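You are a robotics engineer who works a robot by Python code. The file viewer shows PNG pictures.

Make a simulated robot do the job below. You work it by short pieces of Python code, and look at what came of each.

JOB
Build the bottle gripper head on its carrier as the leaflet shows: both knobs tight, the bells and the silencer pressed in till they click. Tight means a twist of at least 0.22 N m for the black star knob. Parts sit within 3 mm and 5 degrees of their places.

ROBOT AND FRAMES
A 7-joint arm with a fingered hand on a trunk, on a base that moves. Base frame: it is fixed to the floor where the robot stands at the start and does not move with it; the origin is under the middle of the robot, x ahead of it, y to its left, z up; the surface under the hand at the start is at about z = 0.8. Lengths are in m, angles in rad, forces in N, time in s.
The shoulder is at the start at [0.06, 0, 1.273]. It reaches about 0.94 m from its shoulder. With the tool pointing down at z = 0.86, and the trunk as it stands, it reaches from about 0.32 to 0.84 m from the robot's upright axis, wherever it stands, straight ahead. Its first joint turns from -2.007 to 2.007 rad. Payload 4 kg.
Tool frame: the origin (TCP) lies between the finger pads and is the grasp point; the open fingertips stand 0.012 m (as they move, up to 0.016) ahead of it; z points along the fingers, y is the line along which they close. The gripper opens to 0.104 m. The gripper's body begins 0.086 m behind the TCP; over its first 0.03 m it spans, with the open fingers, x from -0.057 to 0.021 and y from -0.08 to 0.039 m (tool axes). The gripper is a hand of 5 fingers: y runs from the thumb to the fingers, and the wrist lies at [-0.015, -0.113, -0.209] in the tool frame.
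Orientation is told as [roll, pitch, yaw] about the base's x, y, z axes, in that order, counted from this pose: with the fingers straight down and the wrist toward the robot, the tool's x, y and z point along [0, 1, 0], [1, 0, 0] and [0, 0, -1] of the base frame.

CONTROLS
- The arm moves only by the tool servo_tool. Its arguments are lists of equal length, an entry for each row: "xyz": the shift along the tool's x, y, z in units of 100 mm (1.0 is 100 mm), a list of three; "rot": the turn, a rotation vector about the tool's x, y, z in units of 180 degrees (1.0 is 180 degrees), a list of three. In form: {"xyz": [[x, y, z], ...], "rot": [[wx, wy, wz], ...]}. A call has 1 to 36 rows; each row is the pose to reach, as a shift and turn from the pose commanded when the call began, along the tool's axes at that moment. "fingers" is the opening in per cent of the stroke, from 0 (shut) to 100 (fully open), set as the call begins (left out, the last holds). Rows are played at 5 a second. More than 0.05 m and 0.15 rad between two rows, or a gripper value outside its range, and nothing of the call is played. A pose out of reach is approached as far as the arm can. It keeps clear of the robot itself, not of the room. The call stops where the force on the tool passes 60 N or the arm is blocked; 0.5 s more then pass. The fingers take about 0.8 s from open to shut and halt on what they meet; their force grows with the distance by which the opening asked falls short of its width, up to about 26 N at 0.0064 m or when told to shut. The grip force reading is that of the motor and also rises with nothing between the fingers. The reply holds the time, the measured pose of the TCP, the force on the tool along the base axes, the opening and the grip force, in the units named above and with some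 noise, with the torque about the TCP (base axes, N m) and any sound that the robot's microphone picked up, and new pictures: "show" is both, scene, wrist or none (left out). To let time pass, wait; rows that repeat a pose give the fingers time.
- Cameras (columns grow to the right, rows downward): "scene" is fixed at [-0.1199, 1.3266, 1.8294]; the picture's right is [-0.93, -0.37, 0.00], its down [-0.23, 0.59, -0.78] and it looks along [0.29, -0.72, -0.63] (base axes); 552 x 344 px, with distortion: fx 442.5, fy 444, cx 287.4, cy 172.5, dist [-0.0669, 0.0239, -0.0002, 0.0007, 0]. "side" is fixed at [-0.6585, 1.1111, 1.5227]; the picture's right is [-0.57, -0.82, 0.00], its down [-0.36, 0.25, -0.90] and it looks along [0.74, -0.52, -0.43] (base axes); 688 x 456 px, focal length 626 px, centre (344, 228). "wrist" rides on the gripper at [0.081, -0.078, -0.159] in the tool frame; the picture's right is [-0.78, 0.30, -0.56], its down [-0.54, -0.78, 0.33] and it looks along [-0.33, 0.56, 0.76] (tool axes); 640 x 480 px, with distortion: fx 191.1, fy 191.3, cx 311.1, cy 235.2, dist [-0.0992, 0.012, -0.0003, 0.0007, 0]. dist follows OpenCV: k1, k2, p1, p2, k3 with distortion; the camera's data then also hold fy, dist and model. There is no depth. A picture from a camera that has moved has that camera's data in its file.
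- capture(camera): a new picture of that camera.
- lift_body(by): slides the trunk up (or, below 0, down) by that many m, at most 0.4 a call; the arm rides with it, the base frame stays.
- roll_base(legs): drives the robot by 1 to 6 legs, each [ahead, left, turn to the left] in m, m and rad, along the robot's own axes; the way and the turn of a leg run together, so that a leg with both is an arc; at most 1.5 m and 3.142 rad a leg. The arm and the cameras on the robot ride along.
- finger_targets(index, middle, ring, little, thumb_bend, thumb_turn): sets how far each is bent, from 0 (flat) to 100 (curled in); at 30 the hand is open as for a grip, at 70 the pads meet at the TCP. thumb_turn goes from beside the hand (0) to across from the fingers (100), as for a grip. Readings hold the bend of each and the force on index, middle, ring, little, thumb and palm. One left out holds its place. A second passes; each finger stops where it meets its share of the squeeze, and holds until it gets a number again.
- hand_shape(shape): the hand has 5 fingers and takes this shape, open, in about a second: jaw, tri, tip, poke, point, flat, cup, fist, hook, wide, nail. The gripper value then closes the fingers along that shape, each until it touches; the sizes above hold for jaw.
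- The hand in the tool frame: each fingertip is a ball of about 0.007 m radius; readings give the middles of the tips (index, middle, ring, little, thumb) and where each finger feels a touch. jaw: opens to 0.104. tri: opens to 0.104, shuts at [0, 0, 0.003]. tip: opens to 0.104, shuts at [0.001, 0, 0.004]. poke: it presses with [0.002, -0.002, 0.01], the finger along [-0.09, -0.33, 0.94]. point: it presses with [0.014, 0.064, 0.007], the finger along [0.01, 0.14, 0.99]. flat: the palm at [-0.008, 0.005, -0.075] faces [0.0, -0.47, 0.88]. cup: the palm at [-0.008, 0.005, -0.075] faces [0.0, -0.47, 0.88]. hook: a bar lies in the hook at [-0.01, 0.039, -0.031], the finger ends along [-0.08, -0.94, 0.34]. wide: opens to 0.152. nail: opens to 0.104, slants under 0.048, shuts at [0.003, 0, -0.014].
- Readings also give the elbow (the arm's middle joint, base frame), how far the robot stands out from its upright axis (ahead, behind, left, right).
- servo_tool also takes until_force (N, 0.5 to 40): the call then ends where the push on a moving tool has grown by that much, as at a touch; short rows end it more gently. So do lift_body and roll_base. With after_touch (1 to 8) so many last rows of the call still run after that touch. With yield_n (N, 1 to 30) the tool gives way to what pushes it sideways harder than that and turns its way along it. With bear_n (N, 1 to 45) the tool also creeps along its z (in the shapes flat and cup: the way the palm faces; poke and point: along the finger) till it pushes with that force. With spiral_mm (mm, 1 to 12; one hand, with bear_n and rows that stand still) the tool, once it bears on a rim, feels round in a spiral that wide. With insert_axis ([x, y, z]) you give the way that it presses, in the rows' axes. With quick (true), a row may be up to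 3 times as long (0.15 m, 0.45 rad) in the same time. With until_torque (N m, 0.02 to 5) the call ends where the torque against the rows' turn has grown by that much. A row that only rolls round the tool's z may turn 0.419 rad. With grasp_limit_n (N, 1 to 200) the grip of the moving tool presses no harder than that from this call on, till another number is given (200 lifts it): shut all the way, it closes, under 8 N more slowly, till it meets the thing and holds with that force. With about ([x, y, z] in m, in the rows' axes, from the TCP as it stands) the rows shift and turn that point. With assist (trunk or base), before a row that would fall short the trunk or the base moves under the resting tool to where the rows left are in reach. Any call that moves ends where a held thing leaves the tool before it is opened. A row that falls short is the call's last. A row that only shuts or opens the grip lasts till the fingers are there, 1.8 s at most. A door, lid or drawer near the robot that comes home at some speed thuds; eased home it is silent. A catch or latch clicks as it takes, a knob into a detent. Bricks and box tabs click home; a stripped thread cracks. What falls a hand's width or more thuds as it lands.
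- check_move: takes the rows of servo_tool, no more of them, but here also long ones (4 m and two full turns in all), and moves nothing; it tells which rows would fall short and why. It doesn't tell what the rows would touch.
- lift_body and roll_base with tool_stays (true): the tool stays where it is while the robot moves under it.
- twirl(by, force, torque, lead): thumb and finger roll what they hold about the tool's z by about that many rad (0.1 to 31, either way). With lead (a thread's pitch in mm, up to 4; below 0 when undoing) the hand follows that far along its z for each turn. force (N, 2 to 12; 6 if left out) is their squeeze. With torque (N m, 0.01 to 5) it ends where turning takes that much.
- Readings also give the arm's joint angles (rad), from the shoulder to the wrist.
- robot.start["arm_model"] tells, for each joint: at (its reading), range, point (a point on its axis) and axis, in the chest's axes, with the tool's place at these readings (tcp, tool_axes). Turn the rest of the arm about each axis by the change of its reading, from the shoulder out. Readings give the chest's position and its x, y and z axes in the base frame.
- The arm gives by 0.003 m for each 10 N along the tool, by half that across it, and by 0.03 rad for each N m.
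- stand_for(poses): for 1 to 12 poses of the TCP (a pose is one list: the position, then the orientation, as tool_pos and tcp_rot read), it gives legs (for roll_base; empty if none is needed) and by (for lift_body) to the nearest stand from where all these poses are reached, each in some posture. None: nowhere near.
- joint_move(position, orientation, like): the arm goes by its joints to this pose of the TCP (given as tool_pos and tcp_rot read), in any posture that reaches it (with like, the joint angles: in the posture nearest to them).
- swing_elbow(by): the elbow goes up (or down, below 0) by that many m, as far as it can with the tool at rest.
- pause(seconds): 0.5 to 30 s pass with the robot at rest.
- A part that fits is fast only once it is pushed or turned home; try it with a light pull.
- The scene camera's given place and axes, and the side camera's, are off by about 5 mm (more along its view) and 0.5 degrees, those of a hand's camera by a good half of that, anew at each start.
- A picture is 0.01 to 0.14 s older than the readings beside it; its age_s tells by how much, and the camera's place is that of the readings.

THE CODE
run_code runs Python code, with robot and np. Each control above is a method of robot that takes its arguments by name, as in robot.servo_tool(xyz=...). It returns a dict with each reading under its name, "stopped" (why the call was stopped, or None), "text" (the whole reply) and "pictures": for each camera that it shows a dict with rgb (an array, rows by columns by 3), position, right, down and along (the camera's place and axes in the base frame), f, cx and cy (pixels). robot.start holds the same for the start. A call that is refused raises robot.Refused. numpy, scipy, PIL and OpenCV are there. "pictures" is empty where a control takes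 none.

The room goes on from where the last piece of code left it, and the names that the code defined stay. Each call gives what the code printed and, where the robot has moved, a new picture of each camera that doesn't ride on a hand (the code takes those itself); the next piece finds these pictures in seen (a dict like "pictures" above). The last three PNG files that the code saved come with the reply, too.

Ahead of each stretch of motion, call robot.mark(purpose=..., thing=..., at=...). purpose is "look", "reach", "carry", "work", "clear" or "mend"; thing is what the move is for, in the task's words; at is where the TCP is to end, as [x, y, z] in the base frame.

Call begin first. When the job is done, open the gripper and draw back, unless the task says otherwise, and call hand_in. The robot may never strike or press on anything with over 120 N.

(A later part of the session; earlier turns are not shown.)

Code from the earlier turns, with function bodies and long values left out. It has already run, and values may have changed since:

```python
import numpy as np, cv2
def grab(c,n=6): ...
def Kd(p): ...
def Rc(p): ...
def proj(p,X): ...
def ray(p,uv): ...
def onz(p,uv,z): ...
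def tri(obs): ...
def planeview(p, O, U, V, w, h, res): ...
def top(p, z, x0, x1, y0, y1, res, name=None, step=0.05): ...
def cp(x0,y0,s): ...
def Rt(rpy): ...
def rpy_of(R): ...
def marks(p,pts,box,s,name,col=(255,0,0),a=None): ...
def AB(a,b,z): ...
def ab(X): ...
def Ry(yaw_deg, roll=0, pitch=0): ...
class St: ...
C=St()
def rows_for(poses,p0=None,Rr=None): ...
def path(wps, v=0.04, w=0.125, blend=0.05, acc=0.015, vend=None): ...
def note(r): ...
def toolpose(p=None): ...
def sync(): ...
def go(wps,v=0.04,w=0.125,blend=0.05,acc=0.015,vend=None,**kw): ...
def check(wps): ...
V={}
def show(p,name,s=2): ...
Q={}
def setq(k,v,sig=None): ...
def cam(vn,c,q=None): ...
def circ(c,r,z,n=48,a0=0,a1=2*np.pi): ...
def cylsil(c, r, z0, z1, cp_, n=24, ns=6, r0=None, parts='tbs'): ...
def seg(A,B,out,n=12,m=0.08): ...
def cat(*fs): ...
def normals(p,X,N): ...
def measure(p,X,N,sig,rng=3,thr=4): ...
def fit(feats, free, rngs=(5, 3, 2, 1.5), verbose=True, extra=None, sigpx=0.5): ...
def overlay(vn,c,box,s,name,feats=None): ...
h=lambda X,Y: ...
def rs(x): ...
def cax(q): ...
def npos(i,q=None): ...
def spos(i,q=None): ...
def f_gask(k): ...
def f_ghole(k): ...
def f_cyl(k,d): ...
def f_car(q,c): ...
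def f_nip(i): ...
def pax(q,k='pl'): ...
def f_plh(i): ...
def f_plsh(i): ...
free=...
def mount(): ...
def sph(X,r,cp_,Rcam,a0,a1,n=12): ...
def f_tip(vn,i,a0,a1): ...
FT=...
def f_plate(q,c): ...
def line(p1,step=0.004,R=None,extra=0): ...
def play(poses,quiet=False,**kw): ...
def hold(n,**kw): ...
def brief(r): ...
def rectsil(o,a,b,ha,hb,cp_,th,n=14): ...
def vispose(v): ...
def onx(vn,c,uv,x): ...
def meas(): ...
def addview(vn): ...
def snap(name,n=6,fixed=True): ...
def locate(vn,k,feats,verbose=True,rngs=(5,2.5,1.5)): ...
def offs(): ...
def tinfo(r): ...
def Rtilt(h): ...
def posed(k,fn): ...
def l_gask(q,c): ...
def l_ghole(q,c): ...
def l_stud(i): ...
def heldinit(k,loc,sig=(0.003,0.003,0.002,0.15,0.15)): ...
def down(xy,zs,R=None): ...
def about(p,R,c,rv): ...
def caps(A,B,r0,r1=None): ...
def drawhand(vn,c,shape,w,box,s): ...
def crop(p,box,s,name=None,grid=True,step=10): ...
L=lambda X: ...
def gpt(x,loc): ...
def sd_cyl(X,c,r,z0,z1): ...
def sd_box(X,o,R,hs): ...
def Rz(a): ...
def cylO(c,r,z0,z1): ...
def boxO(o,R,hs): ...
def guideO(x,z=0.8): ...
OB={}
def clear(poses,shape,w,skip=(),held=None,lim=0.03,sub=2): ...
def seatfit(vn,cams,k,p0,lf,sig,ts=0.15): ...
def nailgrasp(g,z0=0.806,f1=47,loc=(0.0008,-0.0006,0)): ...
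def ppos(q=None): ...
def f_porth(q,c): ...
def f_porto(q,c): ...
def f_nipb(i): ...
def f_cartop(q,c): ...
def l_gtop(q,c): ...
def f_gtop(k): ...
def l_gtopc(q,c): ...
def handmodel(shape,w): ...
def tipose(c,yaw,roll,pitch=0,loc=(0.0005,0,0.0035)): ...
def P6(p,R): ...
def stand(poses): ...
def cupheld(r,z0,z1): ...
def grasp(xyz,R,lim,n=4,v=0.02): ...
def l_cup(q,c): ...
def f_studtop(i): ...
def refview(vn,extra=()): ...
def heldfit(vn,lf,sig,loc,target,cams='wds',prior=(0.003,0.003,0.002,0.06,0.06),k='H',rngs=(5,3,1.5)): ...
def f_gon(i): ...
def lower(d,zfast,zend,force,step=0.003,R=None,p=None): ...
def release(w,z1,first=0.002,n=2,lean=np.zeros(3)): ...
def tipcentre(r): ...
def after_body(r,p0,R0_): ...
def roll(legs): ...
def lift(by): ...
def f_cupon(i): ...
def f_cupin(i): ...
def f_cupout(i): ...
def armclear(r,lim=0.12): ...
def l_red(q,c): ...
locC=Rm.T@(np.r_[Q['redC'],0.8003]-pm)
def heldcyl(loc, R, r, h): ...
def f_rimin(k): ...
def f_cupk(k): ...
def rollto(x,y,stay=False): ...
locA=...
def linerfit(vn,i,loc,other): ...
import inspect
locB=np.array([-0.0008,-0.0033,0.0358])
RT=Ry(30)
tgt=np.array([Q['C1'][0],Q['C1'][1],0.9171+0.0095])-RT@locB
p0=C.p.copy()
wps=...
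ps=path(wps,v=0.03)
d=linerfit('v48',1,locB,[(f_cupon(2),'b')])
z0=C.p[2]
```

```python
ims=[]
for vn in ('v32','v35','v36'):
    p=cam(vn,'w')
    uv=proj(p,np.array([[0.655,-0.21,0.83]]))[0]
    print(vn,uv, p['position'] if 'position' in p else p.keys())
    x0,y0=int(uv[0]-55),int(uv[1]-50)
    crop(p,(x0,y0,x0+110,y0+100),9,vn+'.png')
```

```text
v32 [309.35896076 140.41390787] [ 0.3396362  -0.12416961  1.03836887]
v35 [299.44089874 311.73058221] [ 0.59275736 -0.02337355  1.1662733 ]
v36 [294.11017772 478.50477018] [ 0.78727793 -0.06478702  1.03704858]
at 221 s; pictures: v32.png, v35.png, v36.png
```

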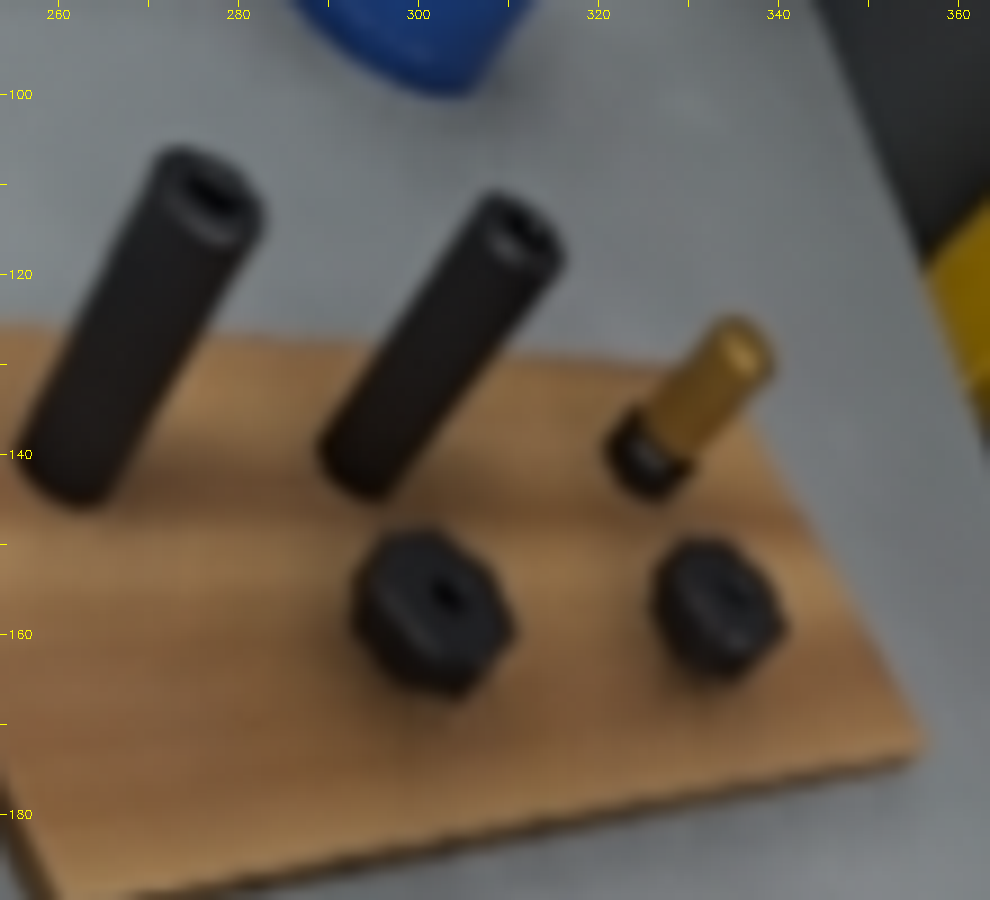

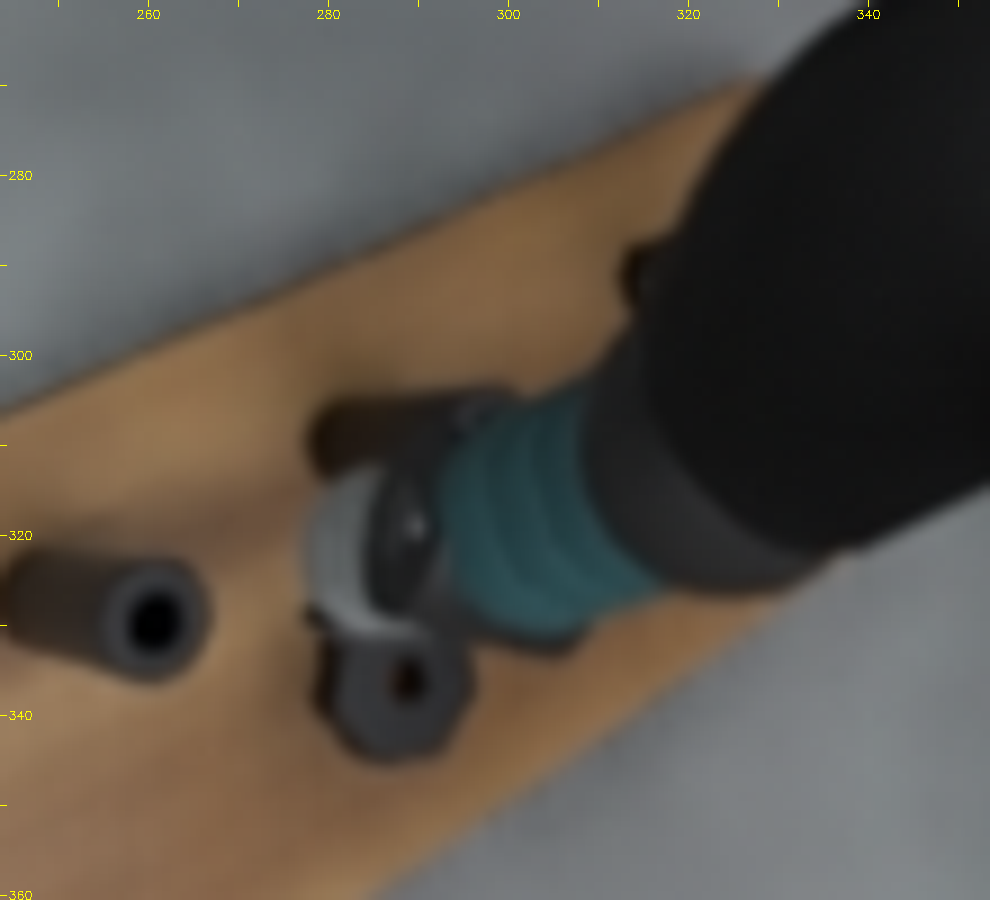

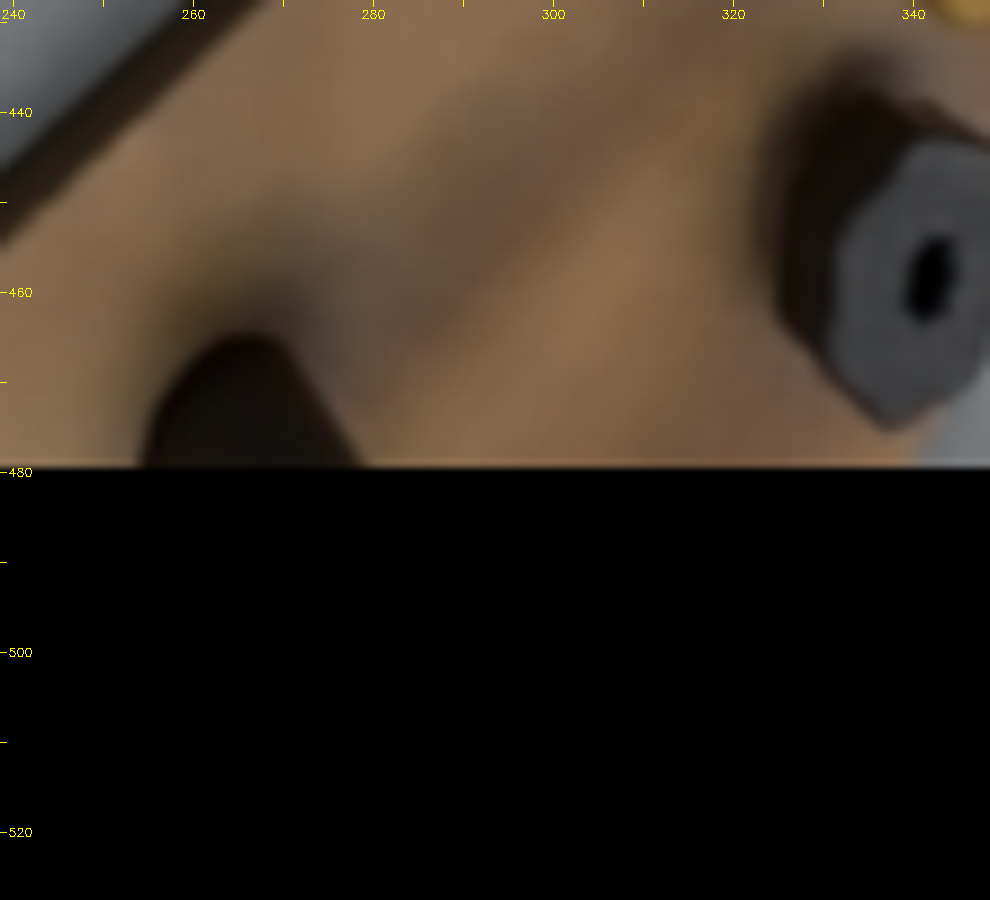

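```python
print(FT[0], len(FT)); print(free[:6])
fn=f_cyl('redB','rd'); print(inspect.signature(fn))
p=cam('v32','w'); print(p.keys())
import dis,io
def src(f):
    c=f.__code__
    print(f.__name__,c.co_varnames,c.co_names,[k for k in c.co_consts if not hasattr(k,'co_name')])
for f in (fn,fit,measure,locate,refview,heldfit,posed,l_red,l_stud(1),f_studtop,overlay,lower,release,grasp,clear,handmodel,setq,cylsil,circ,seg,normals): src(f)
o=fn(Q,p['position']); print(type(o),[np.shape(x) for x in o])
```

```text
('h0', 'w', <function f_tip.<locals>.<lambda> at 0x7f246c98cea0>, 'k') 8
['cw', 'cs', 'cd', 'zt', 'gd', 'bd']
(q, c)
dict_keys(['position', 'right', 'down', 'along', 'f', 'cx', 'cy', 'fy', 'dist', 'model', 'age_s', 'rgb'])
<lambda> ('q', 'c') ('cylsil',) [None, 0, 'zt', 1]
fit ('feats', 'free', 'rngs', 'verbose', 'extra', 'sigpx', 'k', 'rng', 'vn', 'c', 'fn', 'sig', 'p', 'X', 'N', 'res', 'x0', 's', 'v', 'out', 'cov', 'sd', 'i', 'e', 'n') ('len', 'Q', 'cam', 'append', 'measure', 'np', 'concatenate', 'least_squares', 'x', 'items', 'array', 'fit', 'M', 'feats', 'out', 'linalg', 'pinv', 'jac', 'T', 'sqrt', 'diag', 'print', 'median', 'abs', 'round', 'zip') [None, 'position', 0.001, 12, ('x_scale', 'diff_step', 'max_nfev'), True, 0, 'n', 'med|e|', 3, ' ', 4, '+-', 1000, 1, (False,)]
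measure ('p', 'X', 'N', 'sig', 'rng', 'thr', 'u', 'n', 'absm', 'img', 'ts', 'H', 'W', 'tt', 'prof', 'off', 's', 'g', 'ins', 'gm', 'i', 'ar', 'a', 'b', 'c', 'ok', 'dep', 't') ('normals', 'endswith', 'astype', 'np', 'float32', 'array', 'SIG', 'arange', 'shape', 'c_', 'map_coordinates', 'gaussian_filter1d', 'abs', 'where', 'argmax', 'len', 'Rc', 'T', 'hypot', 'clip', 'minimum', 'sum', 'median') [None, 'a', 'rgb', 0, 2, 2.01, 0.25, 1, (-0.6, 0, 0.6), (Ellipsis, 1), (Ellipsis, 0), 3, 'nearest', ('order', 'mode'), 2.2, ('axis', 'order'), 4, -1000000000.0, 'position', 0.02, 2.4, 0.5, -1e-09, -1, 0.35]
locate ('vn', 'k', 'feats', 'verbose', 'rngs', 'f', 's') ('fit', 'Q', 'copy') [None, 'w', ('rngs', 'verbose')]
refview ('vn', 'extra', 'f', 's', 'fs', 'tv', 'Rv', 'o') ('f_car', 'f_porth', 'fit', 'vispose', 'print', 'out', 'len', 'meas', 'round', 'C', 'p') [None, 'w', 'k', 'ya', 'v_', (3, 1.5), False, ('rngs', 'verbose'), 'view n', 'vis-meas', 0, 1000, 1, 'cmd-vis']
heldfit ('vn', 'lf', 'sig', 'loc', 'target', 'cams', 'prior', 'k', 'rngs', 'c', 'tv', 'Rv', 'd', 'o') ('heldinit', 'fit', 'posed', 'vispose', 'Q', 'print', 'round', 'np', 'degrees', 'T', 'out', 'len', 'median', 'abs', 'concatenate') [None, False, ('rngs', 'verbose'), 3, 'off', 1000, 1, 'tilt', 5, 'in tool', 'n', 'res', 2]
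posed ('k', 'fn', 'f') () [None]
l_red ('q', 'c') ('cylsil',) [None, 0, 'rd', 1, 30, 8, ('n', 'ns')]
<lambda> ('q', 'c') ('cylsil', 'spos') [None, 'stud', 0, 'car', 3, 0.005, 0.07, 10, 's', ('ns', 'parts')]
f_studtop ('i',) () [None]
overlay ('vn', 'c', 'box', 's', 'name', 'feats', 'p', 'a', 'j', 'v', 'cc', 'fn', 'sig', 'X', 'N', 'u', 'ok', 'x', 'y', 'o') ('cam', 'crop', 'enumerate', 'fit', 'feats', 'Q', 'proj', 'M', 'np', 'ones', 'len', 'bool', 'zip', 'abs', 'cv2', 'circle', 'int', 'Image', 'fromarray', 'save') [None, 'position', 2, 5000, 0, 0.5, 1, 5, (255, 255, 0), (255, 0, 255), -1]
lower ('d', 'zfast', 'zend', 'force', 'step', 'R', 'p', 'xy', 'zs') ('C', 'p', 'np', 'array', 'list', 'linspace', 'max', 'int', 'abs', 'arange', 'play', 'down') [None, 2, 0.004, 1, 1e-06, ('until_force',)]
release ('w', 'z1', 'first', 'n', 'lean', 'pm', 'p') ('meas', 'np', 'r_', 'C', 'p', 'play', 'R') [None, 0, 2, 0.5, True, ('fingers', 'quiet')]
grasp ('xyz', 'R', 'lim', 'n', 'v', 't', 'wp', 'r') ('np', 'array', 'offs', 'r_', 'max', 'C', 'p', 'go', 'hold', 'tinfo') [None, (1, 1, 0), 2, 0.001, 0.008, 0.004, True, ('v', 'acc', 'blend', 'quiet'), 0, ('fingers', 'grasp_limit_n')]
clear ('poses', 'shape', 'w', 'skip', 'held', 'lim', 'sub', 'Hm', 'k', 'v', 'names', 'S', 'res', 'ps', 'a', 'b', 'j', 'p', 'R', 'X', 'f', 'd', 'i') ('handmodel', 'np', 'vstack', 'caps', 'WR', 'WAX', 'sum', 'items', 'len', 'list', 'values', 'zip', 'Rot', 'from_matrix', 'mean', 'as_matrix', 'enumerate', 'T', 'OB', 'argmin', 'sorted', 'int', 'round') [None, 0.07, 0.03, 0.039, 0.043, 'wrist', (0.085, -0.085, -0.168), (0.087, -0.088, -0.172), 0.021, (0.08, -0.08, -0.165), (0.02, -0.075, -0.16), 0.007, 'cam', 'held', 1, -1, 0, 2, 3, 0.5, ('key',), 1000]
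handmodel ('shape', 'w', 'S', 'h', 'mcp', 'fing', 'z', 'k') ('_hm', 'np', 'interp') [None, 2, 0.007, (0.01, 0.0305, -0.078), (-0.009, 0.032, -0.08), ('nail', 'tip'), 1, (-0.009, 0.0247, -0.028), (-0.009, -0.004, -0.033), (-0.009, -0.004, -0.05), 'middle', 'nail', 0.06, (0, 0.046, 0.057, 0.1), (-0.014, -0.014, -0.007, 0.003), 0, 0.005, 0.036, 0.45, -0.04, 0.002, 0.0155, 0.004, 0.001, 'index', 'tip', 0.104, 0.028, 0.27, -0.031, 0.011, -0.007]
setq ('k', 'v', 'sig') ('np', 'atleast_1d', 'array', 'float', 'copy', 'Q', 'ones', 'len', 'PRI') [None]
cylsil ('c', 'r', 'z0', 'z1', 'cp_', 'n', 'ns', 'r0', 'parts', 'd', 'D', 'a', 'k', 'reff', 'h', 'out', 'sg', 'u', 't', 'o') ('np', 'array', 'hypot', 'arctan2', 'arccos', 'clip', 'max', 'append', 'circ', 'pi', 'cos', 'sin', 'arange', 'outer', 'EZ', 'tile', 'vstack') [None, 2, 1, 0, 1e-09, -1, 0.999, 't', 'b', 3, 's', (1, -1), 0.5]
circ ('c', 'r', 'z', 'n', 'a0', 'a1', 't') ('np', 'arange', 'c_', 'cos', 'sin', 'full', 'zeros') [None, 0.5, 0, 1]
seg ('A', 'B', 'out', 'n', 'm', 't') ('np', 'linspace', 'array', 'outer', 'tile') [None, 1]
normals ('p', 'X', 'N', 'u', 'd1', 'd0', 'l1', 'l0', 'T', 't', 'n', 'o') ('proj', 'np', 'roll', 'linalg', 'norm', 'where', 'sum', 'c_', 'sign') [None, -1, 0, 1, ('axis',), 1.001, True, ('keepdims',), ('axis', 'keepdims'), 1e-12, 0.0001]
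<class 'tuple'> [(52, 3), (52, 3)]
at 221 s; pictures: none, as the robot has not moved
```

```python
setq('sd',[0.009,0.874,0.808])
def f_slv(k,parts='tbs'): return lambda q,c: cylsil(q[k],q['sd'][0],q['sd'][2],q['sd'][1],c,n=16,ns=8,parts=parts)
def f_slvh(k): return lambda q,c: circ(q[k],q['sh'][0],q['sd'][1],16)
setq('sh',[0.0045])
for k in ('slvA','slvB'): setq(k,Q[k])
# which views see them
for vn in V:
    if 'w' not in V[vn] or not vn.startswith('v'): continue
    try: p=cam(vn,'w')
    except Exception as e: continue
    X=np.array([[0.6044,-0.1325,0.85]]); uv=proj(p,X)[0]; dist=np.linalg.norm(X[0]-p['position'])
    if 0<uv[0]<640 and 0<uv[1]<480 and dist<0.45: print(vn,uv.round(),round(dist,2))
fs=[('v32','w',f_slv('slvA'),'k'),('v32','w',f_slv('slvB'),'k'),('v35','w',f_slv('slvA'),'k'),('v35','w',f_slvh('slvA'),'k')]
fit(fs,['slvA','slvB','sd','sh'],rngs=(4,2.5,1.5))
overlay('v32','w',(240,90,350,190),9,'a.png')
overlay('v35','w',(225,290,325,360),9,'b.png')
```

```text
v16 [409. 300.] 0.37
v17 [416. 300.] 0.37
v18 [423. 299.] 0.36
v19 [424. 298.] 0.36
v26 [440. 337.] 0.45
v27 [459. 339.] 0.43
v32 [269. 123.] 0.33
v35 [257. 328.] 0.33
v37 [386. 287.] 0.4
v38 [393. 284.] 0.39
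v41 [336. 258.] 0.44
v42 [347. 256.] 0.42
v43 [347. 255.] 0.42
n 129 med|e| 0.118
  slvA [ 0.6038 -0.1341] +- [0.2 0.1]
  slvB [ 0.6503 -0.1857] +- [0.6 0.2]
  sd [0.0093 0.8741 0.8123] +- [0.1 0.3 0.4]
  sh [0.0069] +- [0.3]
at 221 s; pictures: a.png, b.png
```

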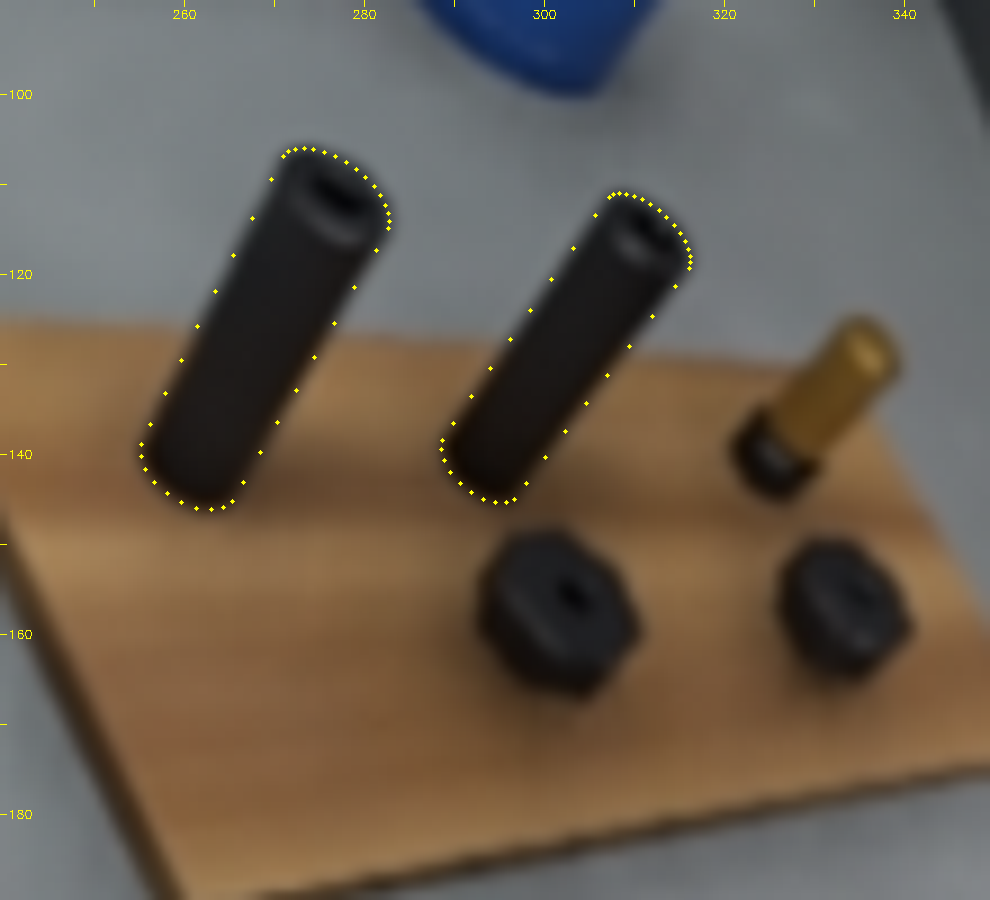

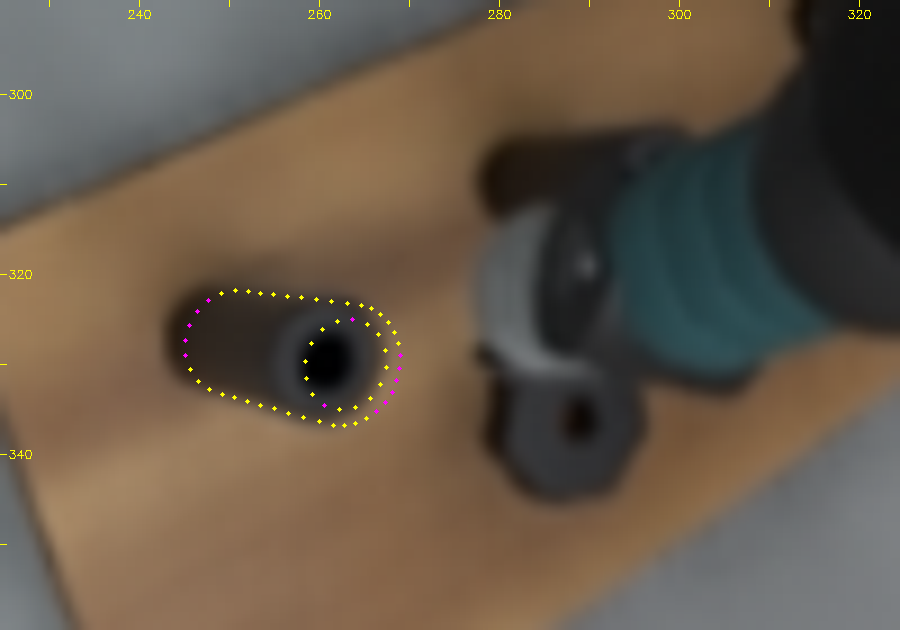

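```python
OB['slvA']=cylO(Q['slvA'],0.0095,0.80,0.874); OB['slvB']=cylO(Q['slvB'],0.0095,0.80,0.874)
p0=C.p.copy()
RS=Ry(5)
hv=np.array([Q['slvA'][0],Q['slvA'][1],0.897])
wps=[(p0+[0,0,0.03],C.R),(np.array([0.42,0.16,1.005]),Ry(24)),(np.array([0.56,-0.08,1.0]),Ry(8)),(hv+[0,0,0.04],RS),(hv,RS)]
ps=path(wps[1:],v=0.04)
print(len(ps),clear([wps[0]]+ps[1:],'tri',0.045,lim=0.05))
print(check(wps+[(hv-[0,0,0.035],RS)]).split('\n')[0])
for yw in (-20,-10,0,10,20):
    print(yw,clear([(hv,Ry(yw)),(hv-[0,0,0.033],Ry(yw))],'tri',0.045,lim=0.04))
```

```text
15 [('slvA', 21, 'thumb', 14), ('cup1', 29, 'index', 0), ('slvB', 36, 'middle', 14), ('stud2', 41, 'thumb', 8), ('stud1', 48, 'index', 0), ('cup2', 49, 'thumb', 1)]
every row is in reach
-20 [('slvB', 9, 'middle', 1), ('slvA', 12, 'thumb', 1)]
-10 [('slvA', 12, 'thumb', 1), ('slvB', 17, 'middle', 1)]
0 [('slvA', 12, 'thumb', 1), ('slvB', 24, 'ring', 1)]
10 [('slvA', 12, 'thumb', 1), ('slvB', 25, 'ring', 1)]
20 [('slvA', 12, 'thumb', 1), ('slvB', 27, 'little', 1)]
at 221 s; pictures: scene, side
```

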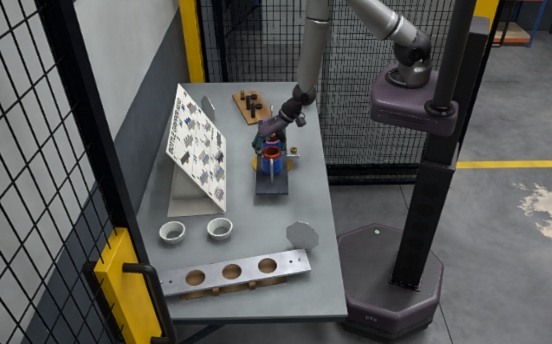

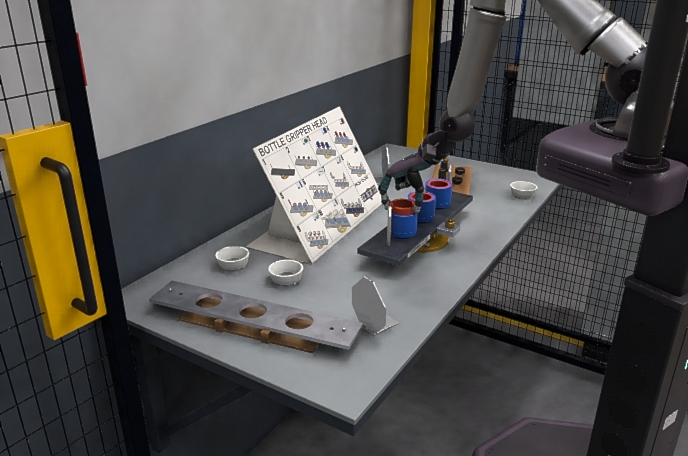

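```python
robot.mark(purpose="clear",thing="last red liner",at=[0.368,0.221,0.957])
p0=C.p.copy()
r=play([(p0+[0,0,z],C.R) for z in (0.0015,0.003,0.005,0.014,0.028)],fingers=76)
robot.mark(purpose="reach",thing="first black sleeve",at=[0.604,-0.134,0.897])
RS=Ry(8)
wps=[(np.array([0.41,0.17,1.012]),Ry(25)),(np.array([0.565,-0.085,1.01]),Ry(10)),(hv+[0,0,0.04],RS),(hv,RS)]
r=go(wps,v=0.04,fingers=42)
snap('v50')
addview('v50') if 'v_v50' not in Q else None
fs=[('v50','w',f_slv('slvA'),'k'),('v50','w',f_slv('slvB'),'k'),('v32','w',f_slv('slvA'),'k'),('v32','w',f_slv('slvB'),'k')]
fit(fs[:1],['slvA'],rngs=(5,2.5,1.5))
fit.feats=fs
overlay('v50','w',(220,180,400,340),6,'a.png',feats=fs)
show(V['v50']['w'],'w.png')
```

```text
t 222.4 pos [0.3673, 0.2214, 0.9558] cam [0.3668, 0.2201, 0.9559] rot [0.004, 0.002, 0.518] F [-0.1, 0.1, -0.3] T [0.01, -0.01, 0.01] w 0.0813 gf 0.1 [0.1, 0.1, 0.0, 0.0, 0.0, 0.0]  
t 226.3 pos [0.6042, -0.1346, 0.896] cam [0.605, -0.1349, 0.8948] rot [0.007, 0.0, 0.134] F [-0.2, -0.3, 0.2] T [-0.01, 0.03, 0.01] w 0.0424 gf 0.0 [0.0, 0.0, 0.0, 0.0, 0.1, 0.1]  
n 42 med|e| 0.206
  slvA [ 0.6044 -0.1331] +- [0.2 0.2]
at 226 s; pictures: scene, side, a.png, w.png
```

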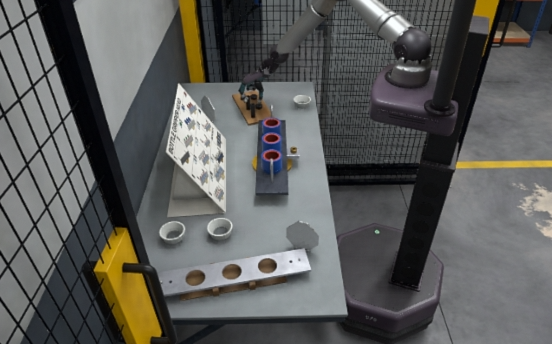

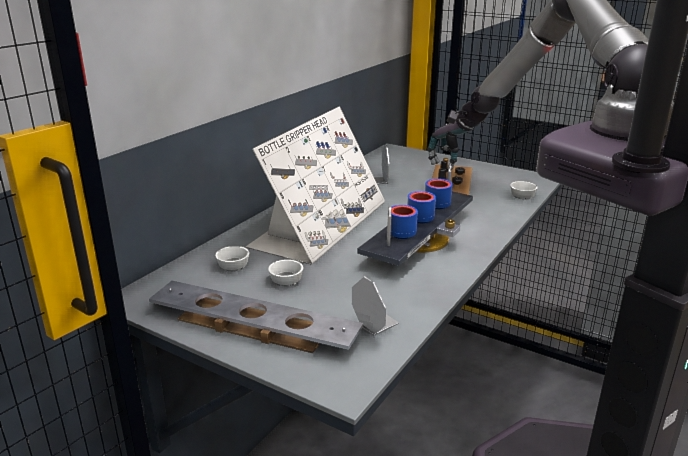

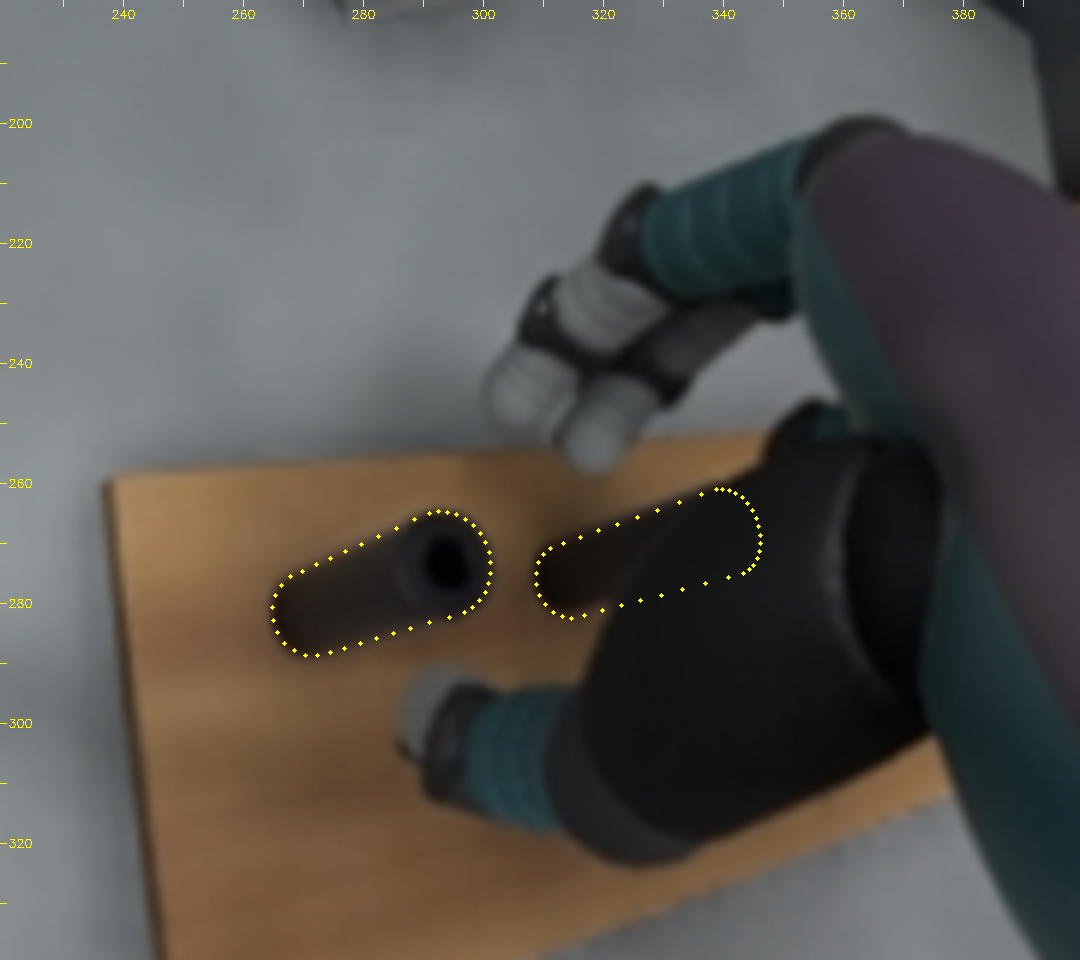

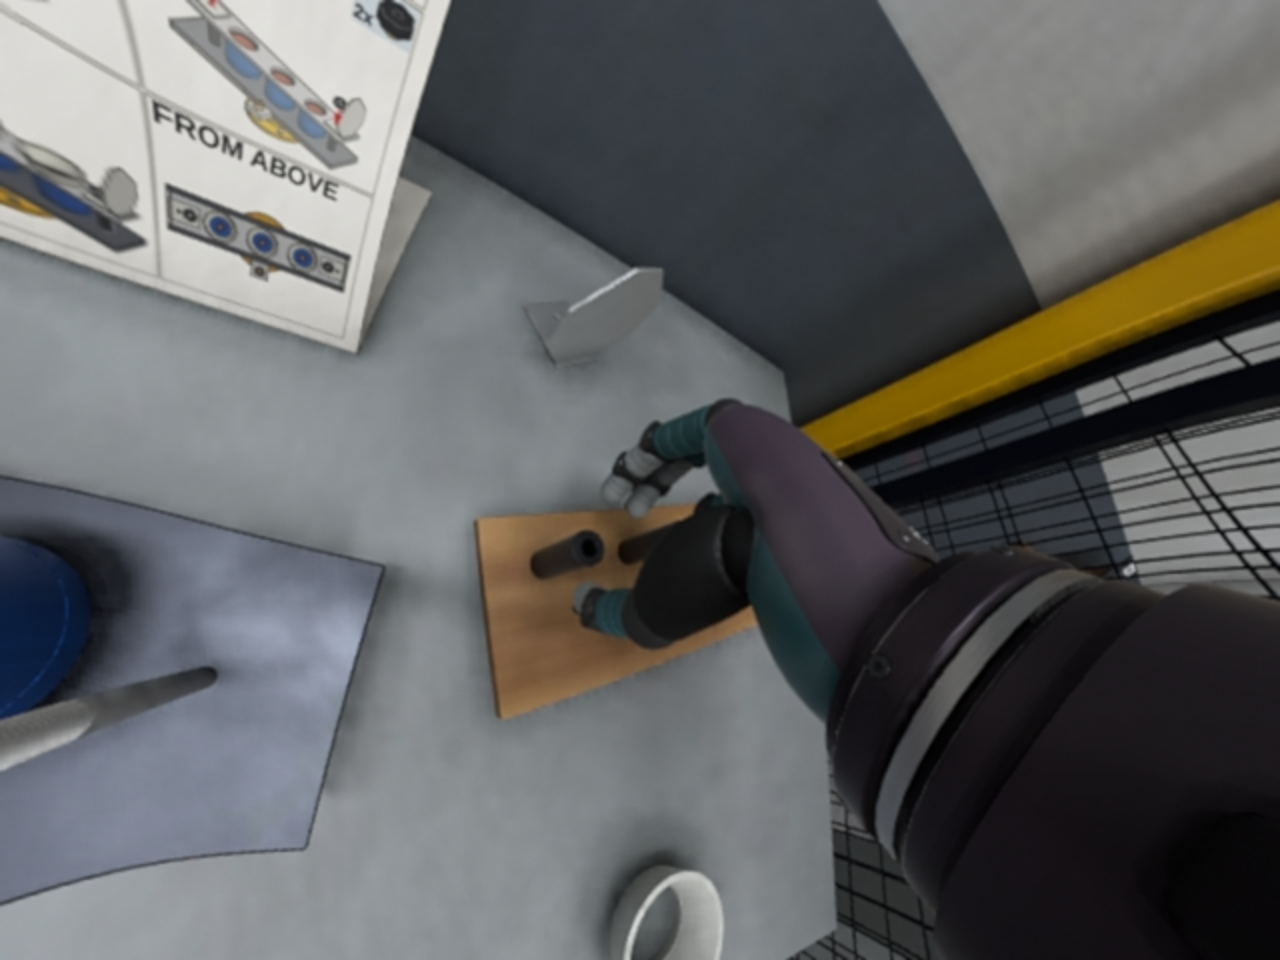

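```python
robot.mark(purpose="reach",thing="first black sleeve",at=[0.604,-0.133,0.865])
t=np.array([Q['slvA'][0],Q['slvA'][1],0.865])-C.R@np.array([-0.0003,0.0008,0])
r=grasp(t,C.R,7)
print(tipcentre(r))
snap('v51')
crop(cam('v51','w'),(230,210,370,330),7,'a.png')
```

```text
t 230.0 pos [0.6024, -0.1336, 0.8649] cam [0.6018, -0.1345, 0.8637] rot [0.007, -0.002, 0.134] F [0.2, 0.0, 0.2] T [0.05, -0.02, 0.01] w 0.0117 gf 5.9 [3.1, 2.7, 0.0, 0.0, 5.5, 0.0]  
    ['mean force: [0.02, 0.25, 0.46]', 'touch: [[0.0058, 0.0068, 0.0041], [-0.0057, 0.0063, 0.0049], -, -, [0.0007, -0.0109, 0.0032]]']
  tip 0 [0.0084, 0.0108, 0.0042] touch-centre [-2.6 -4.  -0.1] 3.1
  tip 1 [-0.0096, 0.01, 0.0041] touch-centre [ 3.9 -3.7  0.8] 2.7
  tip 4 [0.0005, -0.0157, 0.0029] touch-centre [0.2 4.8 0.3] 5.5
[-0.0015  -0.00205  0.     ]
at 230 s; pictures: scene, side, a.png
```

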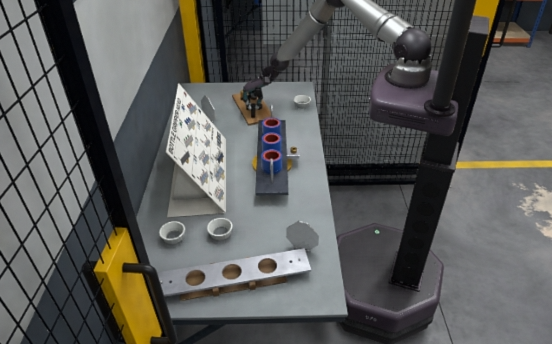

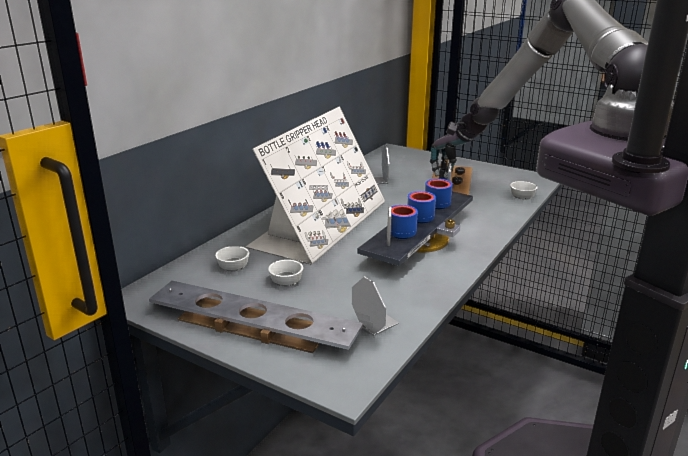

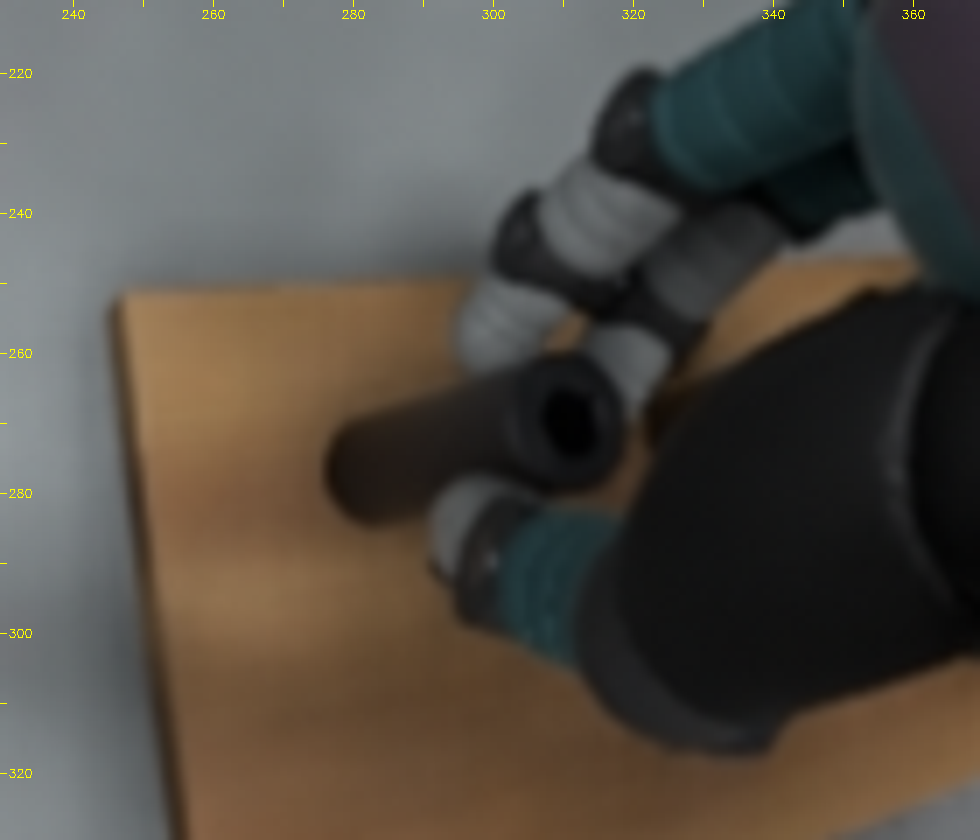

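```python
SL=0.0635
setq('sh',[0.0048])
def l_slv(q,c):
    return cat(cylsil([0,0],q['sd'][0],0,SL,c,n=16,ns=10,parts='tb'), cylsil([0,0],q['sd'][0],0.002,0.035,c,n=16,ns=8,parts='s'), circ([0,0],q['sh'][0],SL,14))
locS=np.array([-0.0003,-0.0015,0.0545])
d=heldfit('v51',l_slv,'k',locS,np.r_[Q['slvA'],0.8105],cams='w')
overlay('v51','w',(260,245,340,305),12,'a.png')
print(Q['H'])
```

```text
w off [ 0.3 -0.1  0.6] tilt [ 1.3 -3.4] in tool [-0.1  2.6 53.4] n [52] res 0.17
[ 0.60478125 -0.13322748  0.81111664  0.02224341 -0.05945115]
at 230 s; pictures: a.png
```

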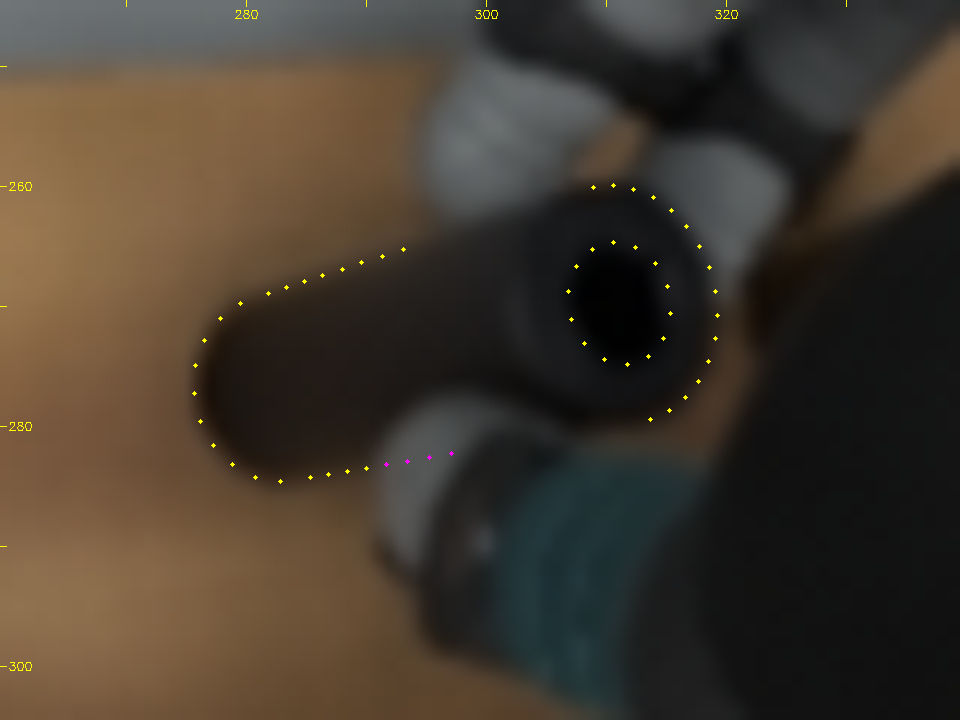

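```python
from scipy.spatial.transform import Rotation as Rot
def inhand(vn,k='H'):
    tv,Rv=vispose(vn); h=Q[k]
    Ro=Rot.from_rotvec([h[3],h[4],0]).as_matrix()
    return Rv.T@(h[:3]-tv), Rv.T@Ro[:,2]
def alignR(R,u):
    a=R@u; v=np.cross(a,[0,0,1.]); s=np.linalg.norm(v)
    return Rot.from_rotvec(v/max(s,1e-9)*np.arctan2(s,a[2])).as_matrix()@R
def aim(loc,u,pos,R):
    R=alignR(R,u); return np.array(pos)-R@loc,R
locS,uS=inhand('v51'); print(locS,uS)
print(spos(2),spos(1))
s2=np.r_[spos(2)[:2],0.9535+0.008] if True else None
pT,RT=aim(locS,uS,s2,Ry(12))
p0=C.p.copy()
OB.pop('slvA',None)
wps=[(p0+[0,0,0.05],C.R),(np.array([0.57,-0.11,1.01]),RT),(pT+[0.02,-0.015,0.022],RT),(pT+[0,0,0.012],RT),(pT,RT)]
ps=path(wps,v=0.03)
hs_=lambda: heldcyl(locS,RT,0.0093,SL)
print(len(ps),clear(ps,'tri',0.018,lim=0.04,held=hs_()))
print(check(ps).split('\n')[0])
```

```text
[-0.00010821  0.00257652  0.05340952] [-0.0067459  -0.06096713 -0.99811698]
[ 0.47490572 -0.03353428  0.85351341] [0.34287651 0.27978391 0.85351341]
11 [('stud2', 9, 'held', 10), ('table', 26, 'held', 0), ('slvB', 34, 'middle', 0)]
every row is in reach
at 230 s; pictures: scene, side
```

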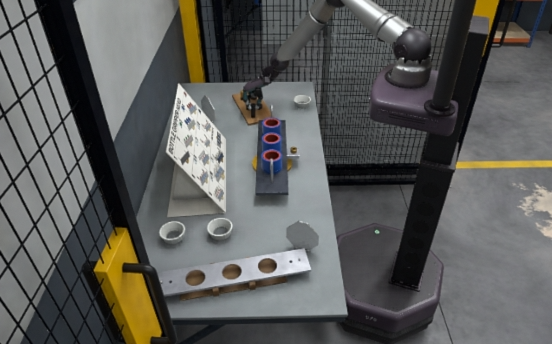

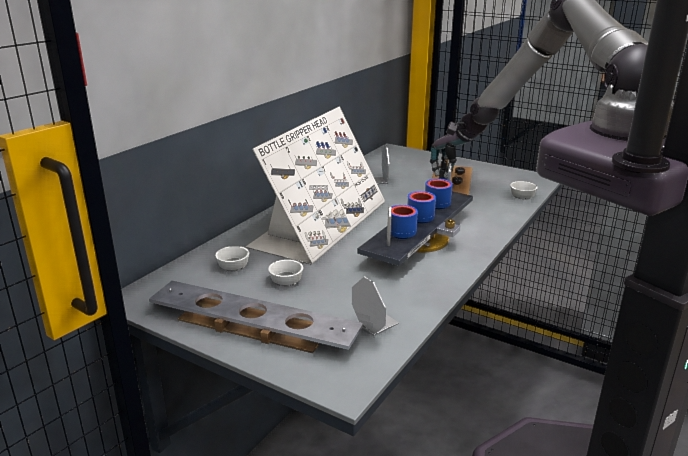

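```python
robot.mark(purpose="carry",thing="first black sleeve onto the right stud",at=[round(float(x),3) for x in pT])
r=play(ps,fingers=0,grasp_limit_n=12)
tinfo(r)
snap('v52')
show(V['v52']['w'],'w.png')
crop(cam('v52','w'),(230,210,370,330),7,'a.png')
uv=proj(cam('v52','d'),np.array([s2]))[0]; x0,y0=int(uv[0]),int(uv[1])
crop(cam('v52','d'),(x0-35,y0-45,x0+35,y0+45),10,'b.png')
```

```text
t 232.8 pos [0.4757, -0.0304, 1.0147] cam [0.4763, -0.0309, 1.0124] rot [-0.001, 0.057, 0.203] F [-0.6, -0.6, -0.9] T [0.03, 0.03, 0.02] w 0.0094 gf 11.9 [6.0, 6.9, 0.1, 0.1, 11.4, 0.0]  
    ['touch: [[0.0065, 0.0076, 0.0044], [-0.0049, 0.0059, 0.0042], -, -, [0.0015, -0.0097, 0.0029]]']
  tip 0 [0.0084, 0.0108, 0.0042] touch-centre [-1.9 -3.2  0.2] 6.0
  tip 1 [-0.0093, 0.0084, 0.0038] touch-centre [ 4.4 -2.5  0.4] 6.9
  tip 4 [0.0005, -0.0153, 0.0025] touch-centre [1.  5.6 0.4] 11.4
at 233 s; pictures: scene, side, w.png, a.png, b.png
```

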